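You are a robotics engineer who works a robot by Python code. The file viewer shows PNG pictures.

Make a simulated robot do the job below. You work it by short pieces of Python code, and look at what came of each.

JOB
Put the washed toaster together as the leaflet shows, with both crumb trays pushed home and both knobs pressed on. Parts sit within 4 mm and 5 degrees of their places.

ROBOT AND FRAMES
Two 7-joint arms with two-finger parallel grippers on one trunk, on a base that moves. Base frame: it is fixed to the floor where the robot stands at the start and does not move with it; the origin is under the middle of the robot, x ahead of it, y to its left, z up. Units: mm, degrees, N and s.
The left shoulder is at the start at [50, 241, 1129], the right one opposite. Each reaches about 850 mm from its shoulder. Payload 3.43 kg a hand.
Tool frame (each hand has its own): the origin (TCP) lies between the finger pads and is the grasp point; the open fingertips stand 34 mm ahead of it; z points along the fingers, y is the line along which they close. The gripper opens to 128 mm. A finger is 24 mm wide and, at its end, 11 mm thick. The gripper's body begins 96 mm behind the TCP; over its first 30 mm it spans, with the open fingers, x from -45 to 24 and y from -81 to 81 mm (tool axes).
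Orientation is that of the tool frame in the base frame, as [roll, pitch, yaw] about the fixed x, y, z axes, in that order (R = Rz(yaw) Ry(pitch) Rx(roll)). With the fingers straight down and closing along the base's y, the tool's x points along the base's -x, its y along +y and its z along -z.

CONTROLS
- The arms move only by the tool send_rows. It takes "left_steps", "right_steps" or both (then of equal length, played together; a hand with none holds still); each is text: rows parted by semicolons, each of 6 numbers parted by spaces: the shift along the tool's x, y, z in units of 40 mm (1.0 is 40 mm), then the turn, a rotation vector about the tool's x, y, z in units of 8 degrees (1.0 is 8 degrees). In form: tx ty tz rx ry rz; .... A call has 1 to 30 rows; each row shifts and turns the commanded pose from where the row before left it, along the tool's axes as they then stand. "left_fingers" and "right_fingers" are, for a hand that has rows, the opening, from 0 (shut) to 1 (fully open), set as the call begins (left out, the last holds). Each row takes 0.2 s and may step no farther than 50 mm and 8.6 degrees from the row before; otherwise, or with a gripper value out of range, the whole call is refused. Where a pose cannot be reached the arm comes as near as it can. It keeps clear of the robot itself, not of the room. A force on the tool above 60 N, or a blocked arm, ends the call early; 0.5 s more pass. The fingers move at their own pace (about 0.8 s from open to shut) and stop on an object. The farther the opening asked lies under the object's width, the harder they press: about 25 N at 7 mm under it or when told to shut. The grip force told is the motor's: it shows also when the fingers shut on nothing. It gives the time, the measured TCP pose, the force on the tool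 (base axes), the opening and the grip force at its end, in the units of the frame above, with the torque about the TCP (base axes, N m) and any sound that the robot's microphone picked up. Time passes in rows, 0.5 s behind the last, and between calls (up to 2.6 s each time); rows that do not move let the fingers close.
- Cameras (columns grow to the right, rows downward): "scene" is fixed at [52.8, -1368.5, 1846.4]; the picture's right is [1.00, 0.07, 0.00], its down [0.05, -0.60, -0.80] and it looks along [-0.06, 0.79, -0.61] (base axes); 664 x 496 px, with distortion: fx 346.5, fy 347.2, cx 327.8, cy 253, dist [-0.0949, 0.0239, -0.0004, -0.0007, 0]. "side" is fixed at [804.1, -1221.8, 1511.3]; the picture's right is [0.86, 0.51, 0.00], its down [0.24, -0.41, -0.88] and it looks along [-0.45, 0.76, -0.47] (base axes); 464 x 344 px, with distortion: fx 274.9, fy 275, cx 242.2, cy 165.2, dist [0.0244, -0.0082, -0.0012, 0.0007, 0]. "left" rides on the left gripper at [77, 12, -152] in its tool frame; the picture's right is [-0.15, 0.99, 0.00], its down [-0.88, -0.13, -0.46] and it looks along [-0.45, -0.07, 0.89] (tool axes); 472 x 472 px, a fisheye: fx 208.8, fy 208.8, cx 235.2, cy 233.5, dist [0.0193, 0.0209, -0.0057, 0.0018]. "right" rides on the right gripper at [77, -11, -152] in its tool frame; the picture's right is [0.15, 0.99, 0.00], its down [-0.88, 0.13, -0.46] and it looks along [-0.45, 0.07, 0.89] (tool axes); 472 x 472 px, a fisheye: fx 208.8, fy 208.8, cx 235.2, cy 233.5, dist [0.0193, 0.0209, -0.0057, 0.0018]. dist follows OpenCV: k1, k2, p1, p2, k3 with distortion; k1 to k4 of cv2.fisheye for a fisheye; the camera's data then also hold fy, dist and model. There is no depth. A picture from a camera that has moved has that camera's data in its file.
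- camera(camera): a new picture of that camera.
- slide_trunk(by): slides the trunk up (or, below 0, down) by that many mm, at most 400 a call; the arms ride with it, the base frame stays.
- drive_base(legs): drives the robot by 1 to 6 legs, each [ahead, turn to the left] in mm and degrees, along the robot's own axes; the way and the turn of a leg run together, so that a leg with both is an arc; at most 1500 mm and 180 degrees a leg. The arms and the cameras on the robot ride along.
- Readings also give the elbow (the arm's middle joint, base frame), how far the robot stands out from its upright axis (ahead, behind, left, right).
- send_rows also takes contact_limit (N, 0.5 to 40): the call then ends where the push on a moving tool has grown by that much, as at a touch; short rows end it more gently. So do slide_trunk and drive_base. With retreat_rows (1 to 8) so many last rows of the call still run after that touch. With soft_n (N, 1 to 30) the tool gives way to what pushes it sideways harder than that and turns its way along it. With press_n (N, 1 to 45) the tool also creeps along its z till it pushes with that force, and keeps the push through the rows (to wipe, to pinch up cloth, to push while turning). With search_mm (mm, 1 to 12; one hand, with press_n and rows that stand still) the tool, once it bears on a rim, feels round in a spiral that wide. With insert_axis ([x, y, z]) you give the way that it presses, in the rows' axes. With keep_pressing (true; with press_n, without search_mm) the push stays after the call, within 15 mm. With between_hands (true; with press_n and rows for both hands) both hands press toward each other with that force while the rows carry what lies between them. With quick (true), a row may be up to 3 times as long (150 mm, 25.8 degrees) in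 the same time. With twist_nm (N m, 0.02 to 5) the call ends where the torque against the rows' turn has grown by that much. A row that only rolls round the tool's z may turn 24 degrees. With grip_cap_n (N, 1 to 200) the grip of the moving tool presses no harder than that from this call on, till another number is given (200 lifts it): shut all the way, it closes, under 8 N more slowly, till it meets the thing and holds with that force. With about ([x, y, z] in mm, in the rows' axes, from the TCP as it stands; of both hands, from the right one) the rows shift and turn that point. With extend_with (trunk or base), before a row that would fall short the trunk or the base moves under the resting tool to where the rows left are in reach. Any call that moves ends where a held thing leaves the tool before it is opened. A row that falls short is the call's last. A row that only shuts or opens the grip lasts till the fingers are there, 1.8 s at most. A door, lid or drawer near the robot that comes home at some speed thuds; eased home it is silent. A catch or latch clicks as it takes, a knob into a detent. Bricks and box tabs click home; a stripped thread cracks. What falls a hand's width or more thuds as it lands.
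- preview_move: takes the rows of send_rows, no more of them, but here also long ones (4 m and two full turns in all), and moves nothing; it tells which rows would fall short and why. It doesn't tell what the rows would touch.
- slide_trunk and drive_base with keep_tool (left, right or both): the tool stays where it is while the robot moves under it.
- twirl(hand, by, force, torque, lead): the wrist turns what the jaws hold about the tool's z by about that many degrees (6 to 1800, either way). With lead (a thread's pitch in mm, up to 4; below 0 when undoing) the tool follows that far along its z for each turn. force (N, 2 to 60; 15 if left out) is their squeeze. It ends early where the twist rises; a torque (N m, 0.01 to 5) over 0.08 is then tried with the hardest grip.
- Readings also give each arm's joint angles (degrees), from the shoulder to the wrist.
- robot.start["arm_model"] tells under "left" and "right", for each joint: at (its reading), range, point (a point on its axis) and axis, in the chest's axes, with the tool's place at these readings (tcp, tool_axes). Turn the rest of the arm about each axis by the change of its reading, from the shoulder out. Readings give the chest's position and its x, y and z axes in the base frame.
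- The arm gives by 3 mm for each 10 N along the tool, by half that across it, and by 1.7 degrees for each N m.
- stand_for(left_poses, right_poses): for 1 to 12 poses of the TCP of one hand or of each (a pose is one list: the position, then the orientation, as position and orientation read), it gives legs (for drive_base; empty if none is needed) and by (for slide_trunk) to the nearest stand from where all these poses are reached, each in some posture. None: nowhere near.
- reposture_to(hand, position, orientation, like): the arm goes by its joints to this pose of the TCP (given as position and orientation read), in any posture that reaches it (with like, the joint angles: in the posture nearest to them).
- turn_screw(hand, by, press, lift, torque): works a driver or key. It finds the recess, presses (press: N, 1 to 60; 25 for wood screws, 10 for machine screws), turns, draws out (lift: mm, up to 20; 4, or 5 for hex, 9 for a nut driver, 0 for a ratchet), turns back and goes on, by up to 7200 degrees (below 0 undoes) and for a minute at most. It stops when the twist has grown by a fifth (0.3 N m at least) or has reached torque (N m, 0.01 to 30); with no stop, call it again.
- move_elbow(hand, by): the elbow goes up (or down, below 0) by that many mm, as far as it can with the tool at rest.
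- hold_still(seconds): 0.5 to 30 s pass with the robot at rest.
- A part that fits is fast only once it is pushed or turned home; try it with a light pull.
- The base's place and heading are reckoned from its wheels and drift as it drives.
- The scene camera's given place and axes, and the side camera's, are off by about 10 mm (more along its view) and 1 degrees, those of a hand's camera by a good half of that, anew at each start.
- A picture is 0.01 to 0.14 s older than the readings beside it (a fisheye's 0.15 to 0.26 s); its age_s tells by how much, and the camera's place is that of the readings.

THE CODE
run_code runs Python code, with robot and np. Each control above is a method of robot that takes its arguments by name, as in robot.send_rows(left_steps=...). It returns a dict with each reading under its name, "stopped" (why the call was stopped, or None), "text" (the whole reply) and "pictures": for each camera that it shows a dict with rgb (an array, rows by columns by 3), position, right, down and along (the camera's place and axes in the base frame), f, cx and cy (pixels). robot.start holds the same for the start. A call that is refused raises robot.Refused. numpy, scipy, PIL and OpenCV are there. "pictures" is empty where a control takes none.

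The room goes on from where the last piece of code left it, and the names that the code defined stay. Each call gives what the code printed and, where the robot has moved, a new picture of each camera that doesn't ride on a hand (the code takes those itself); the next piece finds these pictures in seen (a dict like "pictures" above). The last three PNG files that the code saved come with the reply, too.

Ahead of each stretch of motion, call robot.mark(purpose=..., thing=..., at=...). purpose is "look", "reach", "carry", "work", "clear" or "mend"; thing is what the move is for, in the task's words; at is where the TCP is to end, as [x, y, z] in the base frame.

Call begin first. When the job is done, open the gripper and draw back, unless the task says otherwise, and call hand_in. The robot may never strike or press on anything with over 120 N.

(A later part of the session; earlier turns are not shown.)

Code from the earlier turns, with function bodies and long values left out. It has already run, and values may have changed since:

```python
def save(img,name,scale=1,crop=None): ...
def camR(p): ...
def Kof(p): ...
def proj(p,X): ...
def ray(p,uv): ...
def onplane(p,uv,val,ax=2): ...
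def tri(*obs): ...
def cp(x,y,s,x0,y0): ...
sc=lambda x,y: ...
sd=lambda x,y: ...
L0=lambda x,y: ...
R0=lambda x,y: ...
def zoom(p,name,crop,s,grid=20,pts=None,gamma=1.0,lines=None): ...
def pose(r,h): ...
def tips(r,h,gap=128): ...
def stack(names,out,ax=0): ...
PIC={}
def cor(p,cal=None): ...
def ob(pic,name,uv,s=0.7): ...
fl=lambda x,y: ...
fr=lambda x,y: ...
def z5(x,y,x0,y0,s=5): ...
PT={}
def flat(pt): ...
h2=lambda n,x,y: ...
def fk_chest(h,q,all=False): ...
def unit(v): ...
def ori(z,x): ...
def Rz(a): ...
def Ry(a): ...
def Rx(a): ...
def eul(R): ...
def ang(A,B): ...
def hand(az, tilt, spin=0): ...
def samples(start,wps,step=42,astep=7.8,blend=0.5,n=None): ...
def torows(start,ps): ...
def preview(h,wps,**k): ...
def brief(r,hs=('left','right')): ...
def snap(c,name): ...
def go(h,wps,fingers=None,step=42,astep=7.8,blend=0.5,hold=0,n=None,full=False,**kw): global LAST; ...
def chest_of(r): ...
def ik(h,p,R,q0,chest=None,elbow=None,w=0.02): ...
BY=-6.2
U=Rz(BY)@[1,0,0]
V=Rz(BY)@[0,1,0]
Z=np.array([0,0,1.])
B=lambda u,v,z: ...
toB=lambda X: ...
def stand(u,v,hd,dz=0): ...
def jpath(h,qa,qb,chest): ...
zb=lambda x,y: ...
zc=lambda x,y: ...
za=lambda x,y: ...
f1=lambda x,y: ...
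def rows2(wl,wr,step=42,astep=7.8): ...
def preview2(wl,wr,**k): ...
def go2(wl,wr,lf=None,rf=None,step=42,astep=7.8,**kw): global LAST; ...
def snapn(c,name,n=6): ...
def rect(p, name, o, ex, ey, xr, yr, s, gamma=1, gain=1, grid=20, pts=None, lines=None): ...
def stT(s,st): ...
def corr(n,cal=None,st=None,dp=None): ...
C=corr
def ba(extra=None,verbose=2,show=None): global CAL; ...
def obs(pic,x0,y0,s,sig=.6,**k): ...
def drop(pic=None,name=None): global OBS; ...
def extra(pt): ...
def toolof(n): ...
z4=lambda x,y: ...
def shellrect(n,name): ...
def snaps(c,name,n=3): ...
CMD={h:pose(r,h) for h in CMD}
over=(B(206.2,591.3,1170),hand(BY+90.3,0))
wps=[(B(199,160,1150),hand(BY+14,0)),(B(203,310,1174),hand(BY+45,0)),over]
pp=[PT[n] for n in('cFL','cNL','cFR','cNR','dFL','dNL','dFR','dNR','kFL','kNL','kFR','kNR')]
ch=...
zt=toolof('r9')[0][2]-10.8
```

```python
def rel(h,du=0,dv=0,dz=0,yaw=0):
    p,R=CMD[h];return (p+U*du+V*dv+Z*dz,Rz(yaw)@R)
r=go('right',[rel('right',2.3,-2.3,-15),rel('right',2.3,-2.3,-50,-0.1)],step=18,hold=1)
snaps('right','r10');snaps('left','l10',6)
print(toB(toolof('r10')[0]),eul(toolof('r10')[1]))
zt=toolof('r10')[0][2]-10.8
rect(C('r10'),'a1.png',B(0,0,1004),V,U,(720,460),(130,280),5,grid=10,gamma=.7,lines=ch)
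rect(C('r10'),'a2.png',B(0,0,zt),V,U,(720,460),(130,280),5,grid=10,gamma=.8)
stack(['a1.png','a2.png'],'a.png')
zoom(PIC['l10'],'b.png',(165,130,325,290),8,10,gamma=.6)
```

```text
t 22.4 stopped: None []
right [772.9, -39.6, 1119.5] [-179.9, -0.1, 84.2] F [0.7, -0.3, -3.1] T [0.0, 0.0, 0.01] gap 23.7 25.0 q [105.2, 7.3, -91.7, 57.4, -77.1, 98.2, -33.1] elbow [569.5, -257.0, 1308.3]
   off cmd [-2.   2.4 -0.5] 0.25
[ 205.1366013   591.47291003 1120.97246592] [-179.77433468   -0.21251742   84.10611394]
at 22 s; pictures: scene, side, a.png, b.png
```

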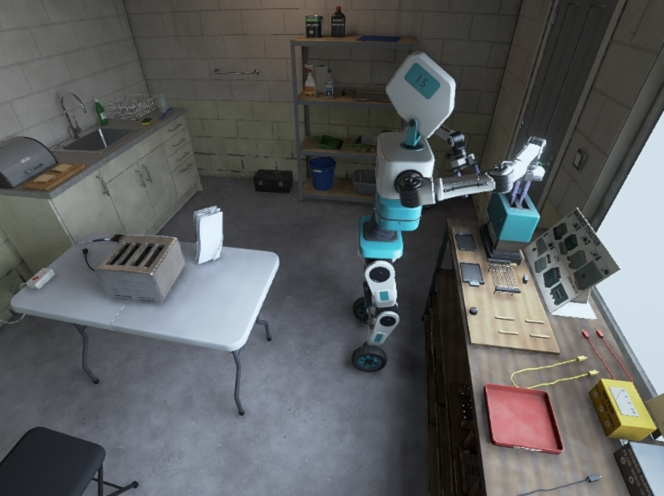

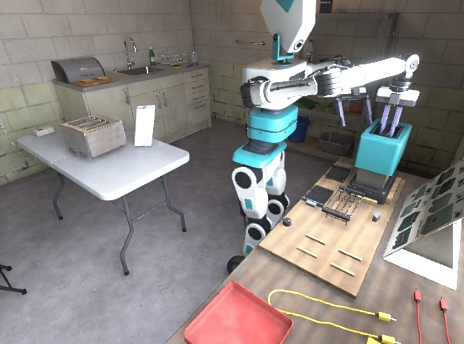

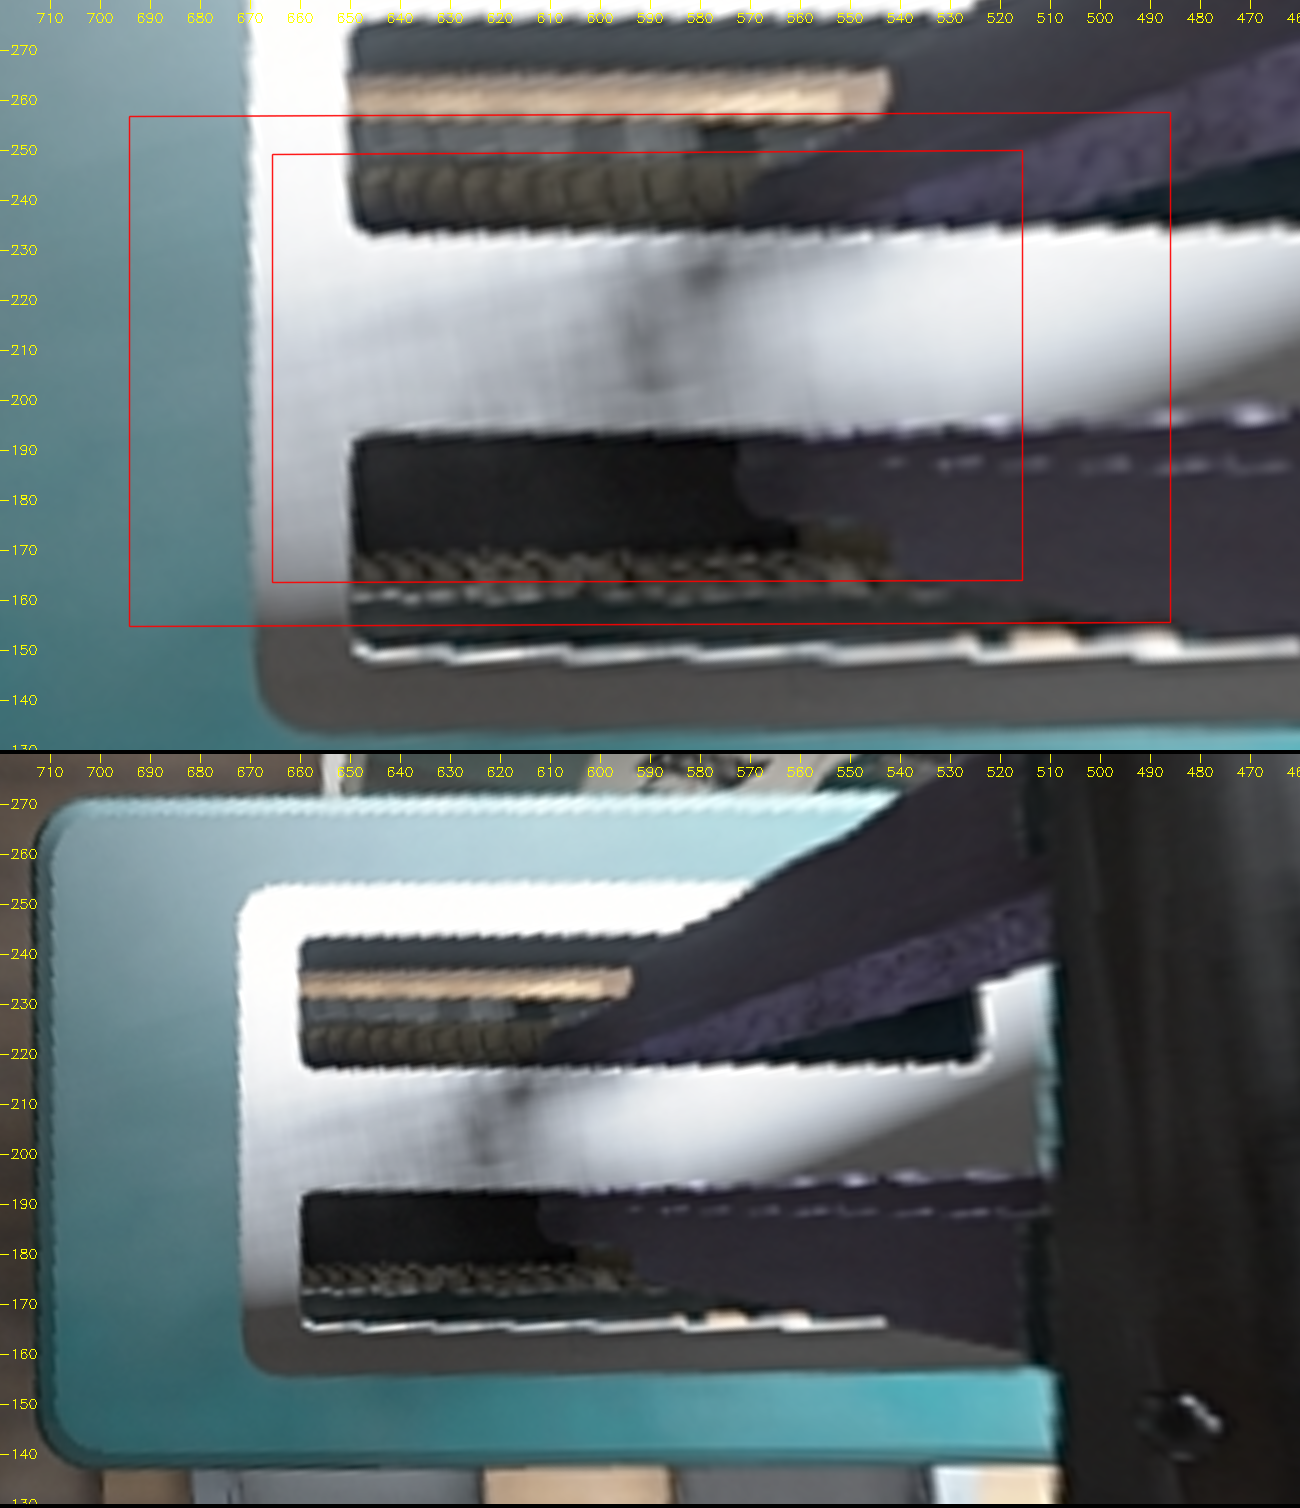

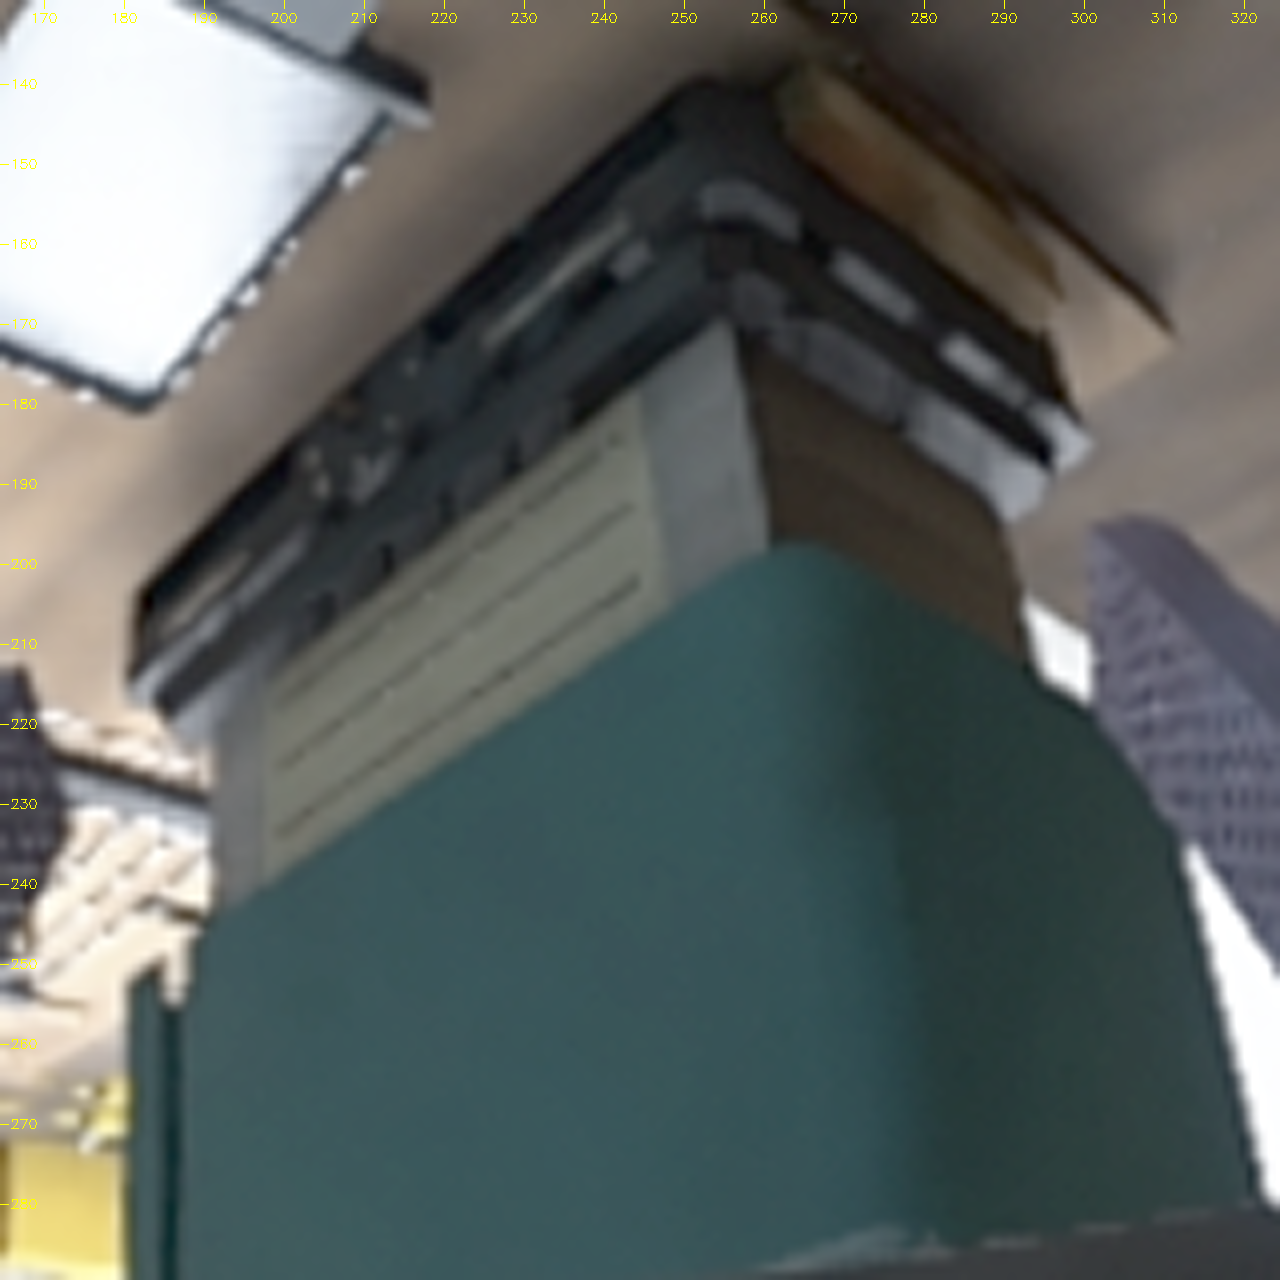

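```python
r=go('right',[rel('right',0,0,-108)],step=6,contact_limit=6,full=True)
snaps('right','r11');snaps('left','l11',6)
print(toB(toolof('r11')[0]),eul(toolof('r11')[1]))
zt=toolof('r11')[0][2]-10.8
rect(C('r11'),'a.png',B(0,0,zt),V,U,(720,460),(130,280),5,grid=10,gamma=.7,lines=ch)
zoom(PIC['l11'],'b.png',(165,130,325,290),8,10,gamma=.6)
```

```text
t: 27.0
left_position: [624.4, 131.0, 1074.4]
left_orientation: [179.7, 35.8, 132.5]
left_contact_force: [-0.7, 0.9, -0.4]
left_wrist_torque: [0.0, 0.01, -0.01]
left_finger_gap: 128.0
left_finger_force: 0.0
left_joint angles: [97.5, 63.9, -89.2, 136.5, 81.0, -60.8, 29.2]
left_elbow: [421.9, 512.1, 1248.8]
right_position: [772.4, -39.0, 1026.3]
right_orientation: [-179.8, -0.2, 84.0]
right_contact_force: [-0.9, 0.1, -3.0]
right_wrist_torque: [0.0, 0.03, -0.02]
right_finger_gap: 23.7
right_finger_force: 24.6
right_joint angles: [96.8, 9.1, -95.2, 62.7, -81.9, 89.4, -30.6]
right_elbow: [577.6, -267.1, 1263.5]
right joints allow a turn about the tool's z of: [200.0, -140.0]
trunk travel left (down, up): [-399.0, 2.0]
robot x, y, heading: [219.3, -0.3, 0.3]
stands out: [620.0, 280.0, 568.0, 336.0]
chest position: [220.1, -0.3, 1227.6]
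chest axes: [[1.0, 0.0028, -0.0001], [-0.0028, 1.0, 0.0], [0.0001, 0.0, 1.0]]
stopped in row 17 (right hand): the force on the tool changed by as much as was asked; the commanded pose now lies on the row's line, as far along as the tool got
[ 205.38598516  592.83026708 1026.11345598] [-179.83299193   -0.19008976   84.06573268]
at 27 s; pictures: scene, side, a.png, b.png
```

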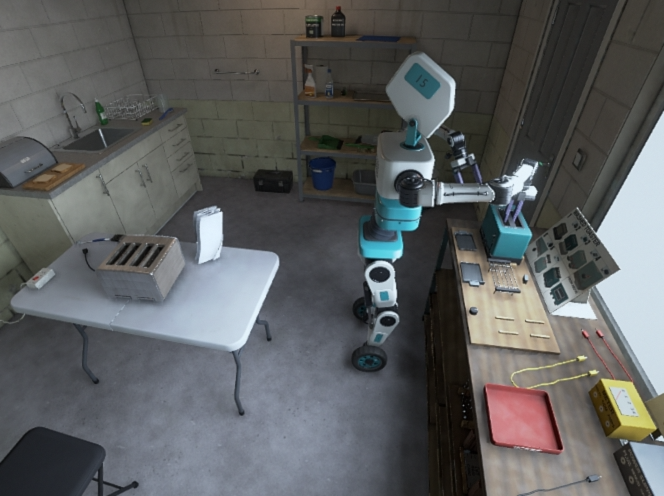

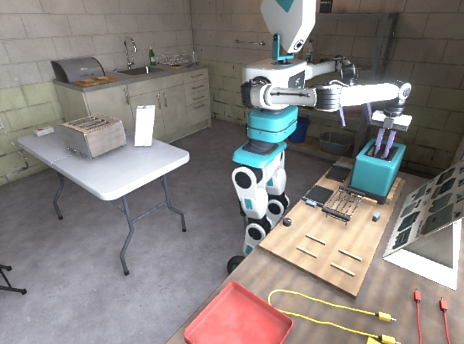

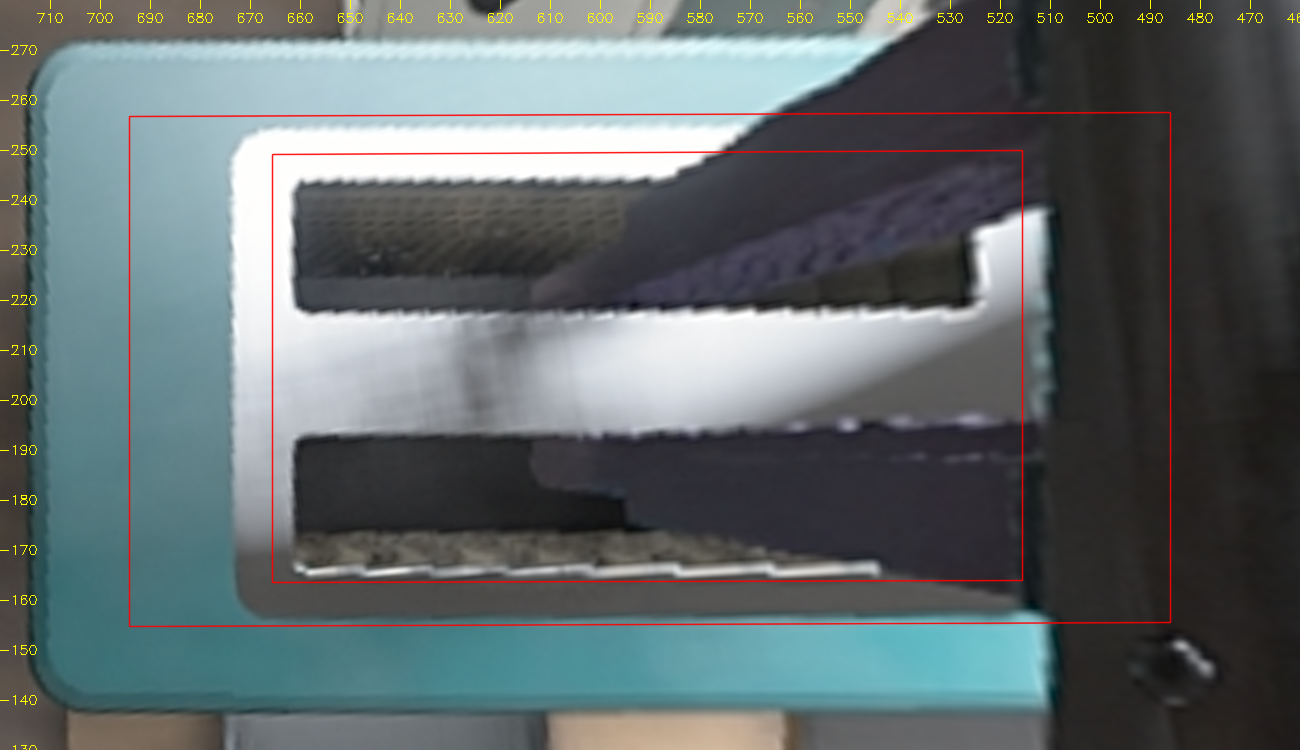

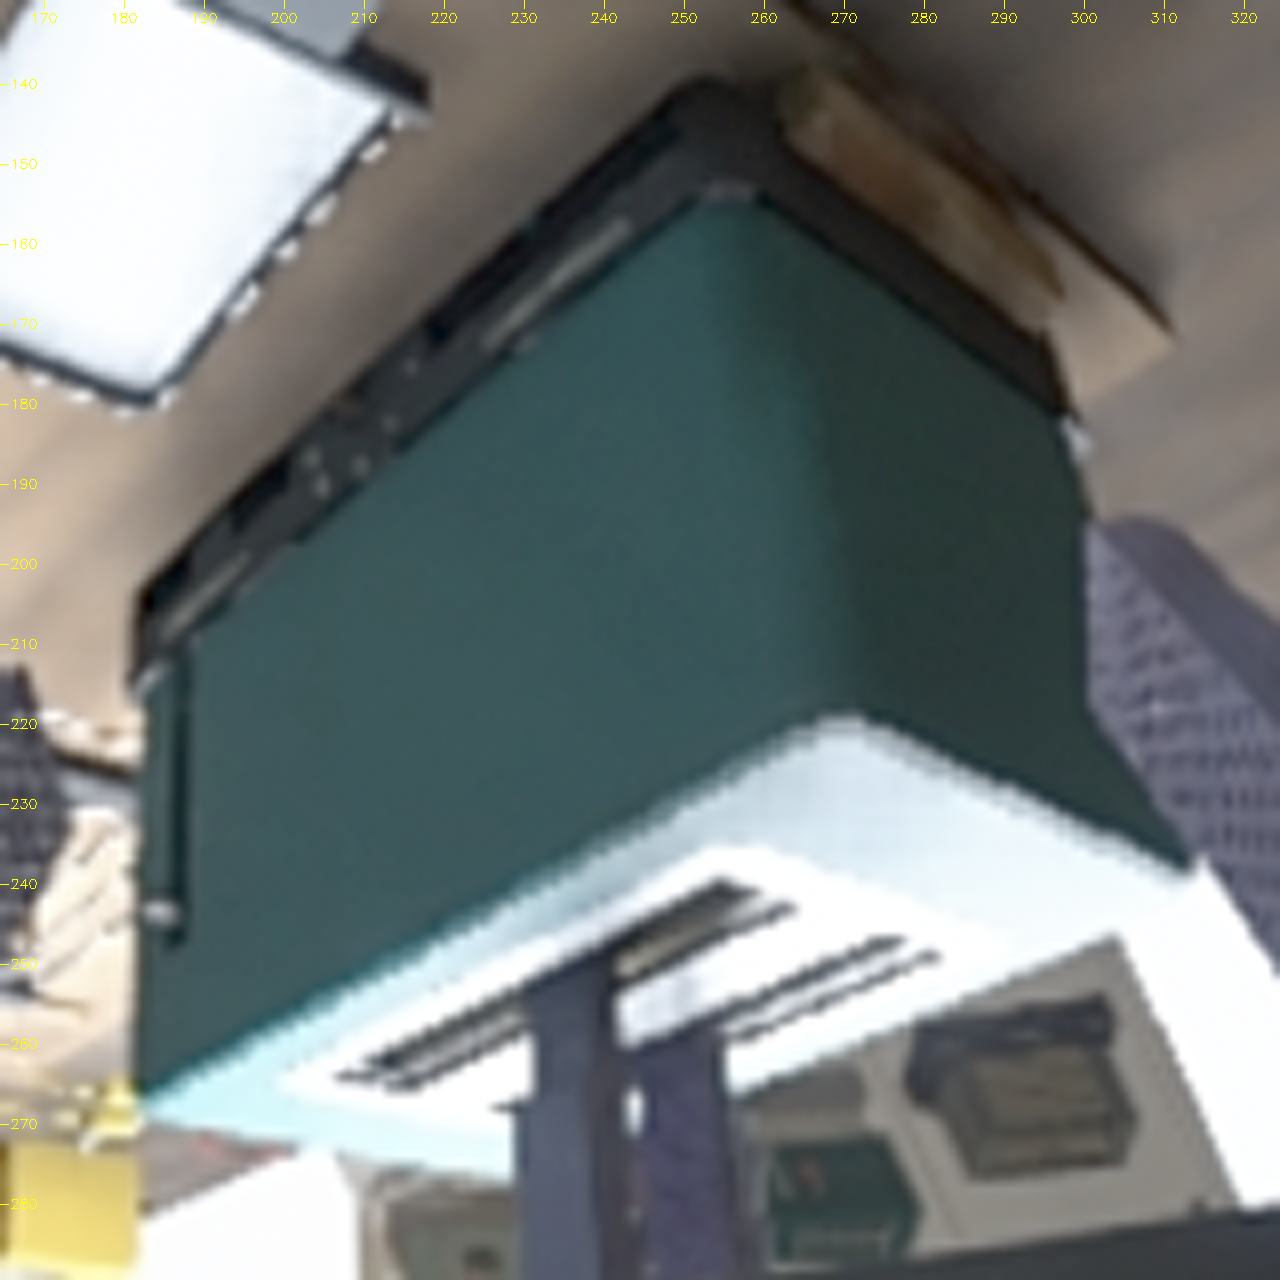

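```python
robot.mark(purpose='work',thing='toaster shell',at=B(205.5,592,1024).round().tolist())
r=go('right',[CMD['right']],hold=5,press_n=18,full=True)
snaps('right','r12');snaps('left','l12',6)
print(toB(toolof('r12')[0]),eul(toolof('r12')[1]))
zt=toolof('r12')[0][2]-10.8
rect(C('r12'),'a.png',B(0,0,zt),V,U,(720,460),(130,280),5,grid=10,gamma=.7,lines=ch)
zoom(PIC['l12'],'b.png',(165,130,325,290),8,10,gamma=.6)
```

```text
t: 28.3
left_position: [622.7, 130.5, 1075.6]
left_orientation: [179.8, 35.8, 132.4]
left_contact_force: [-0.3, -0.5, -0.1]
left_mean force: [0.14, -0.23, 0.18]
left_wrist_torque: [0.01, 0.02, 0.01]
left_finger_gap: 128.0
left_finger_force: 0.0
left_joint angles: [97.5, 63.9, -89.2, 136.5, 80.9, -60.8, 29.2]
left_elbow: [421.6, 511.8, 1246.4]
right_position: [772.1, -40.4, 1024.9]
right_orientation: [179.9, -0.3, 84.0]
right_contact_force: [-1.1, 0.2, 13.9]
right_mean force: [-0.45, 0.65, 10.89]
right_wrist_torque: [-0.04, 0.05, 0.0]
right_finger_gap: 23.7
right_finger_force: 25.3
right_joint angles: [96.7, 9.2, -95.2, 62.9, -82.1, 89.2, -30.6]
right_elbow: [579.6, -271.4, 1262.1]
right joints allow a turn about the tool's z of: [200.0, -140.0]
trunk travel left (down, up): [-399.0, 2.0]
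robot x, y, heading: [219.3, -0.3, 0.3]
stands out: [618.0, 280.0, 568.0, 336.0]
chest position: [219.3, -0.4, 1227.8]
chest axes: [[1.0, 0.0028, 0.0013], [-0.0028, 1.0, -0.0001], [-0.0013, 0.0001, 1.0]]
[ 205.35233673  592.71981098 1026.73491455] [179.87578297  -0.29255325  84.10860398]
at 28 s; pictures: scene, side, a.png, b.png
```

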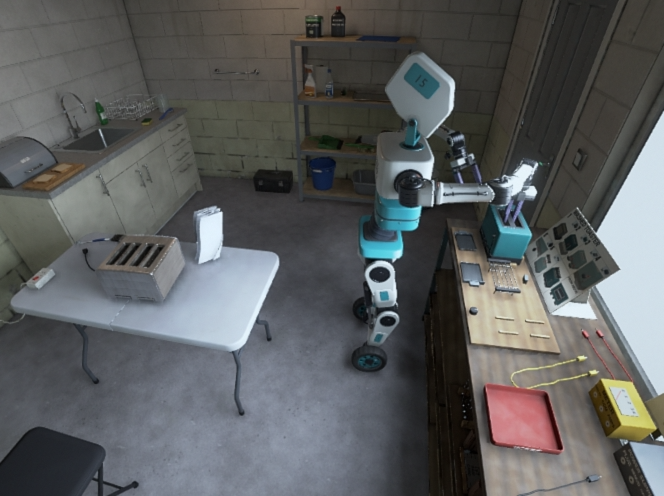

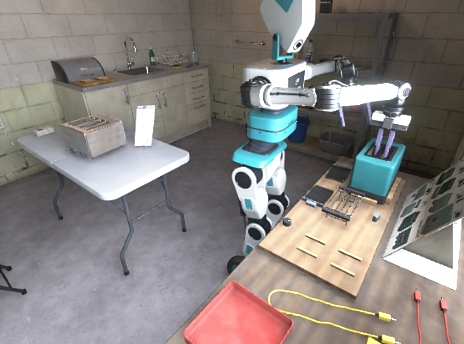

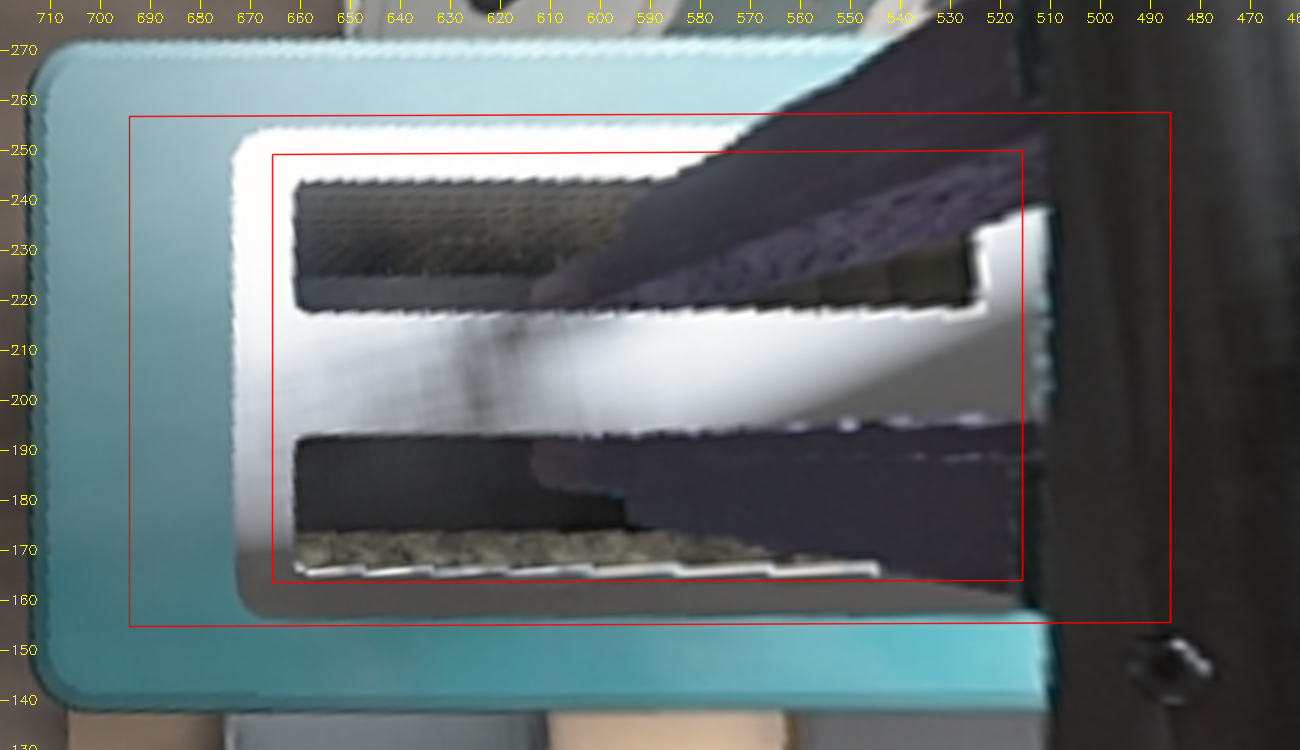

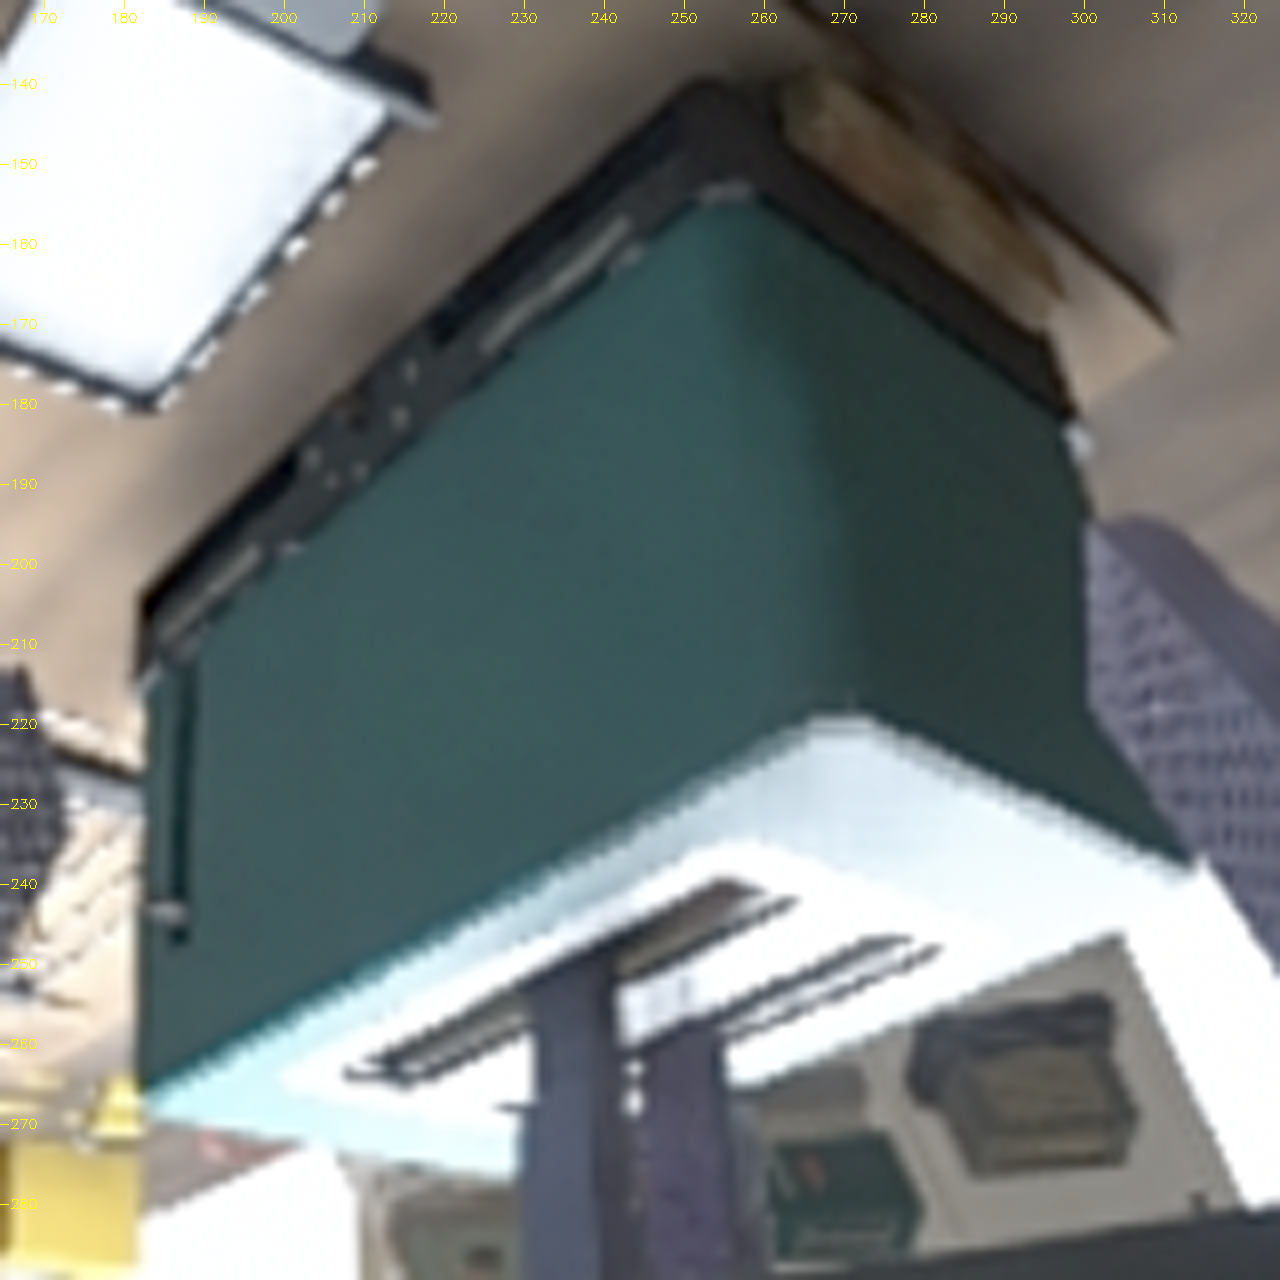

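```python
for i,n in enumerate(['l7','l10','l12']):
    rect(C(n),'a%d.png'%i,B(132,0,0),V,Z,(730,450),(825,905),5,gamma=.55,gain=1.7,grid=10)
stack(['a0.png','a1.png','a2.png'],'a.png')
rect(C('l2'),'b1.png',B(0,0,881),V,U,(730,450),(100,190),5,gamma=.6,gain=1.5,grid=10)
rect(C('r1'),'b2.png',B(0,0,881),V,U,(730,450),(100,300),5,gamma=.6,gain=1.2,grid=10)
stack(['b1.png','b2.png'],'b.png')
```

```text
at 28 s; pictures: a.png, b.png
```

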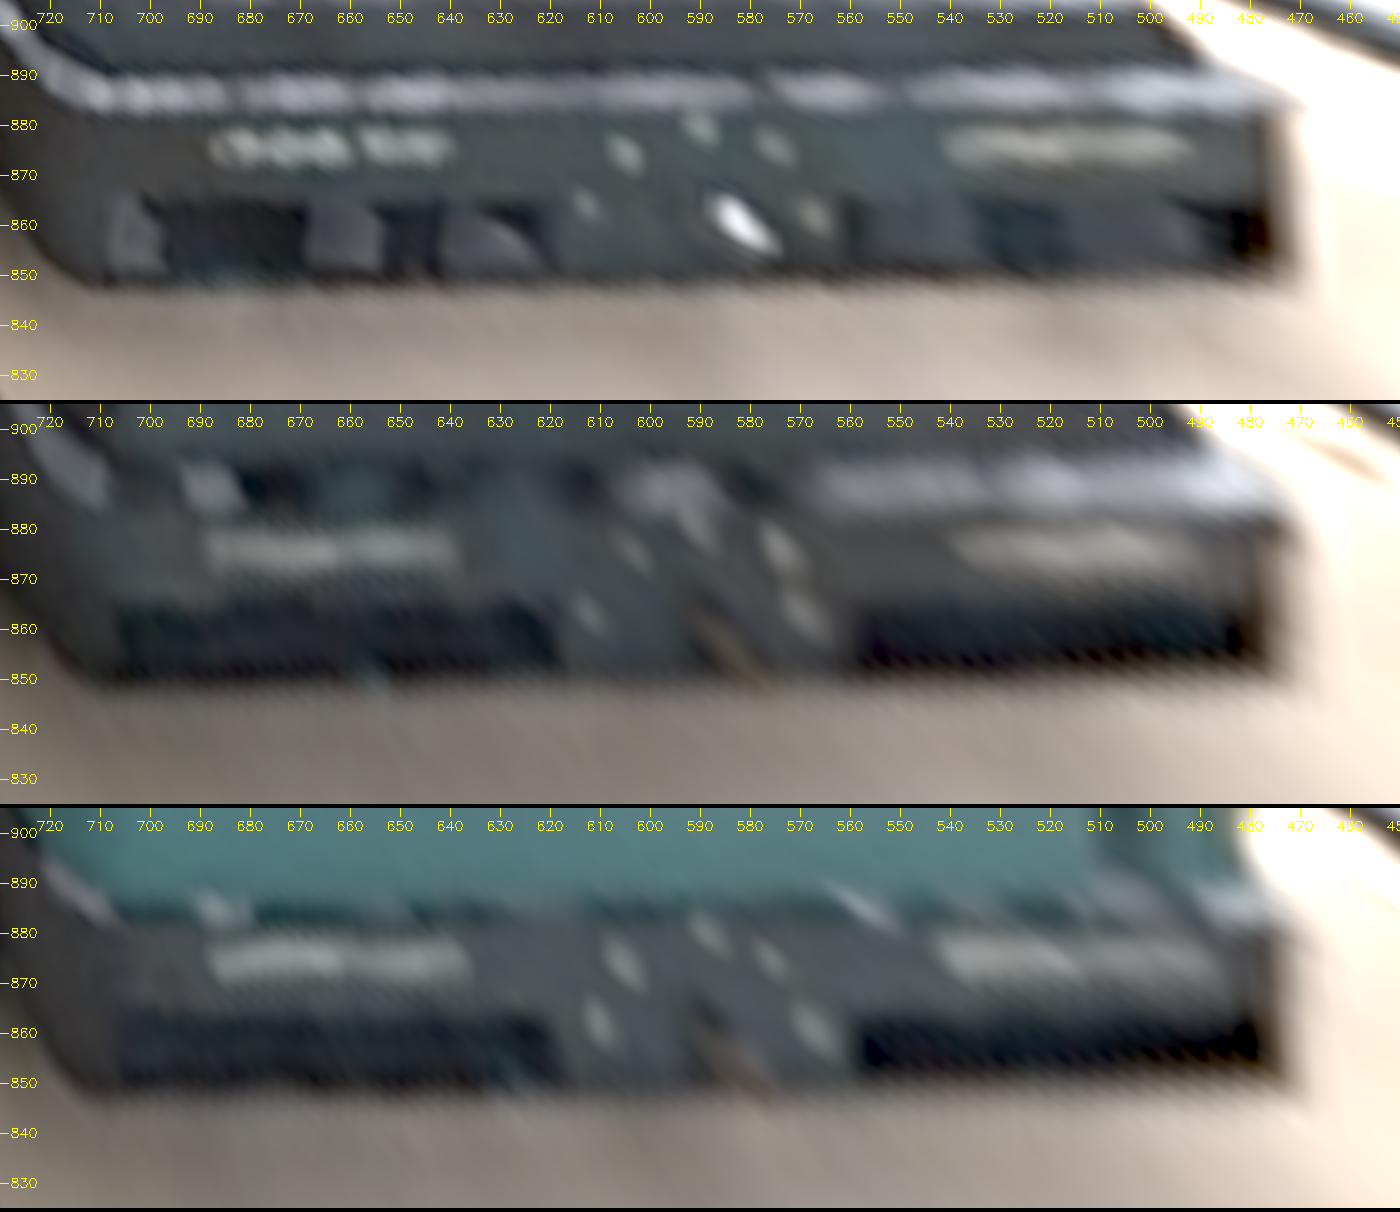

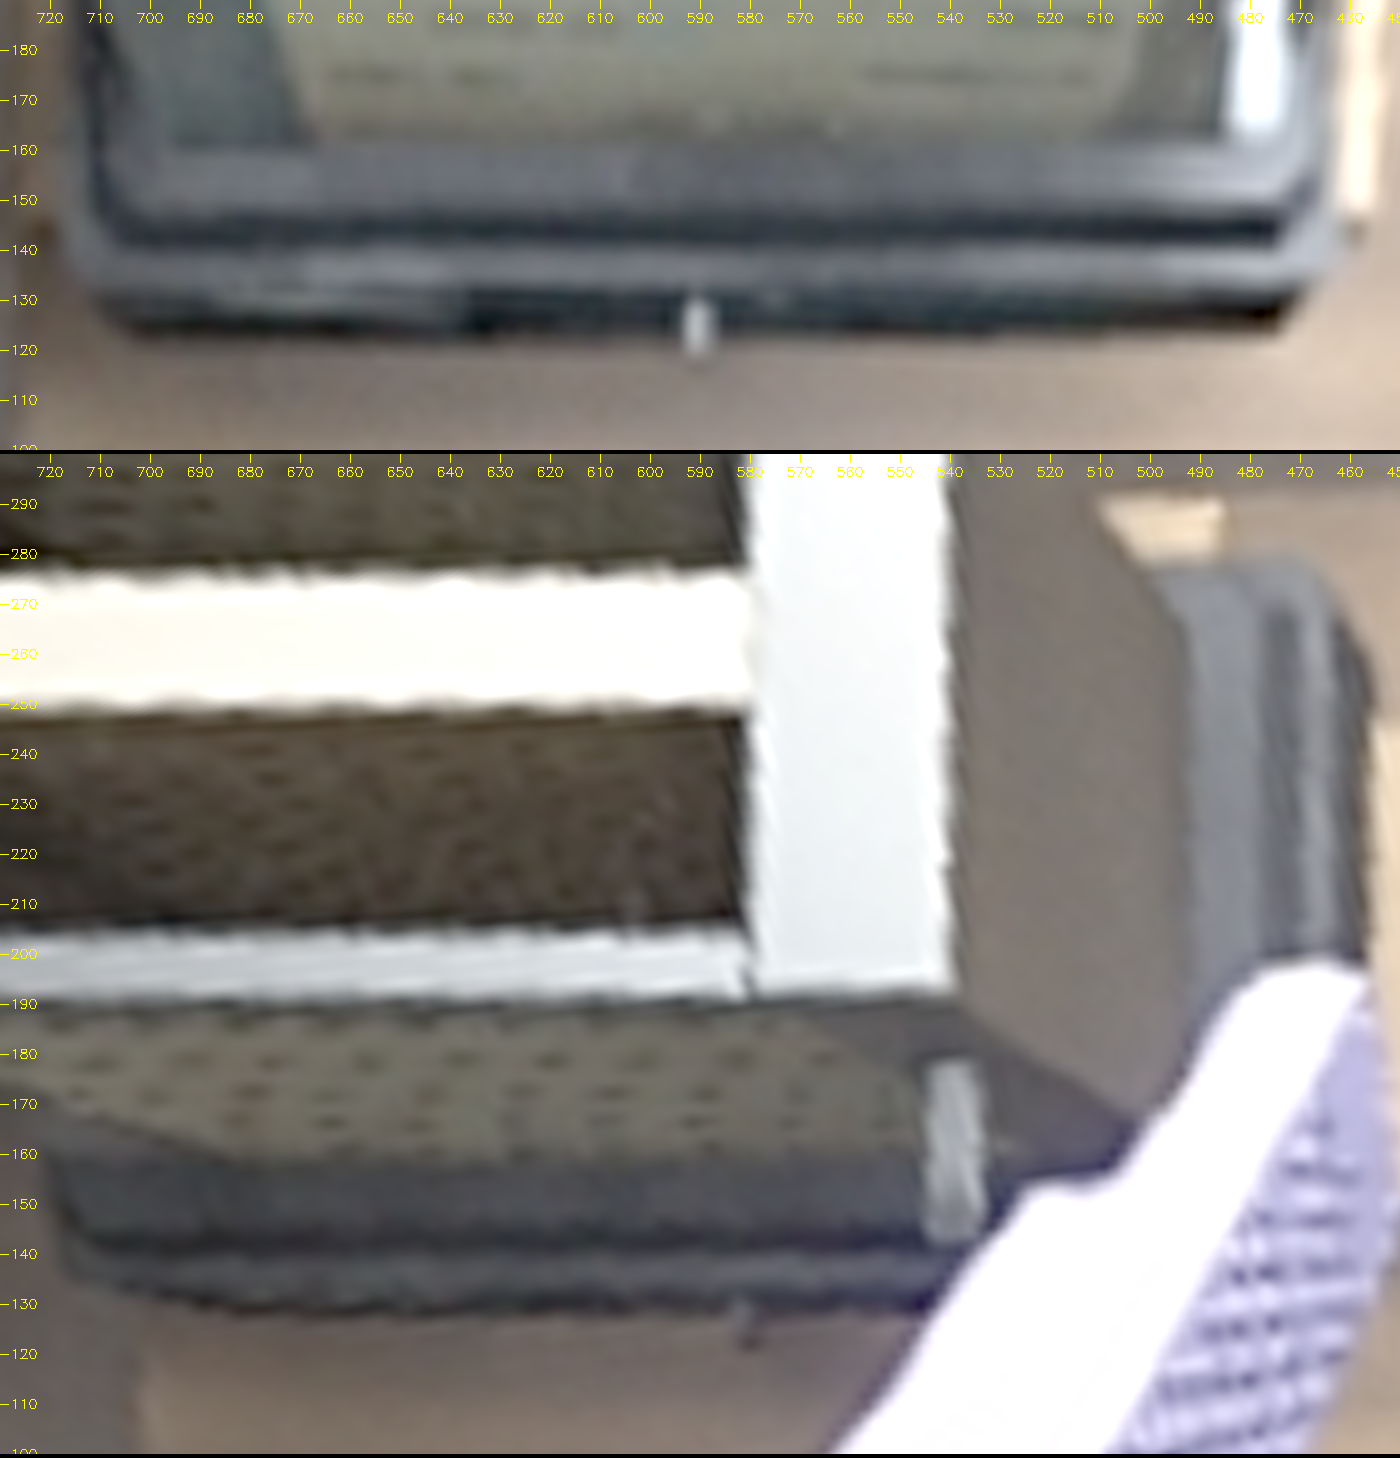

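```python
rect(C('l7'),'a1.png',B(0,0,847),V,U,(710,520),(-10,110),5,gamma=1.2,grid=10)
rect(C('l7'),'a2.png',B(0,0,851.4),V,U,(710,640),(-10,110),5,gamma=.9,grid=10)
stack(['a1.png','a2.png'],'a3.png',1)
rect(C('l2'),'a4.png',B(0,0,847),V,U,(710,430),(-10,110),4.7,gamma=1.2,grid=10)
stack(['a3.png','a4.png'],'a.png')
rect(C('r5'),'b1.png',B(0,0,847),V,U,(460,280),(-10,110),4,gamma=.9,grid=10)
rect(C('r1'),'b2.png',B(0,0,847),V,U,(460,280),(-10,110),4,gamma=1.2,grid=10)
rect(C('l2'),'b3.png',B(0,0,847),V,U,(460,280),(-10,110),4,gamma=1.2,grid=10)
rect(C('r8'),'b4.png',B(0,0,847),V,U,(460,280),(-10,110),4,gamma=.9,grid=10)
stack(['b1.png','b2.png'],'b5.png',1);stack(['b3.png','b4.png'],'b6.png',1);stack(['b5.png','b6.png'],'b.png')
rect(C('l7'),'c1.png',B(0,689,0),U,Z,(-10,110),(825,870),6,gamma=.6,grid=10)
rect(C('l7'),'c2.png',B(0,671,0),U,Z,(-10,110),(825,870),6,gamma=.6,grid=10)
stack(['c1.png','c2.png'],'c.png')
```

```text
at 28 s; pictures: a.png, b.png, c.png
```

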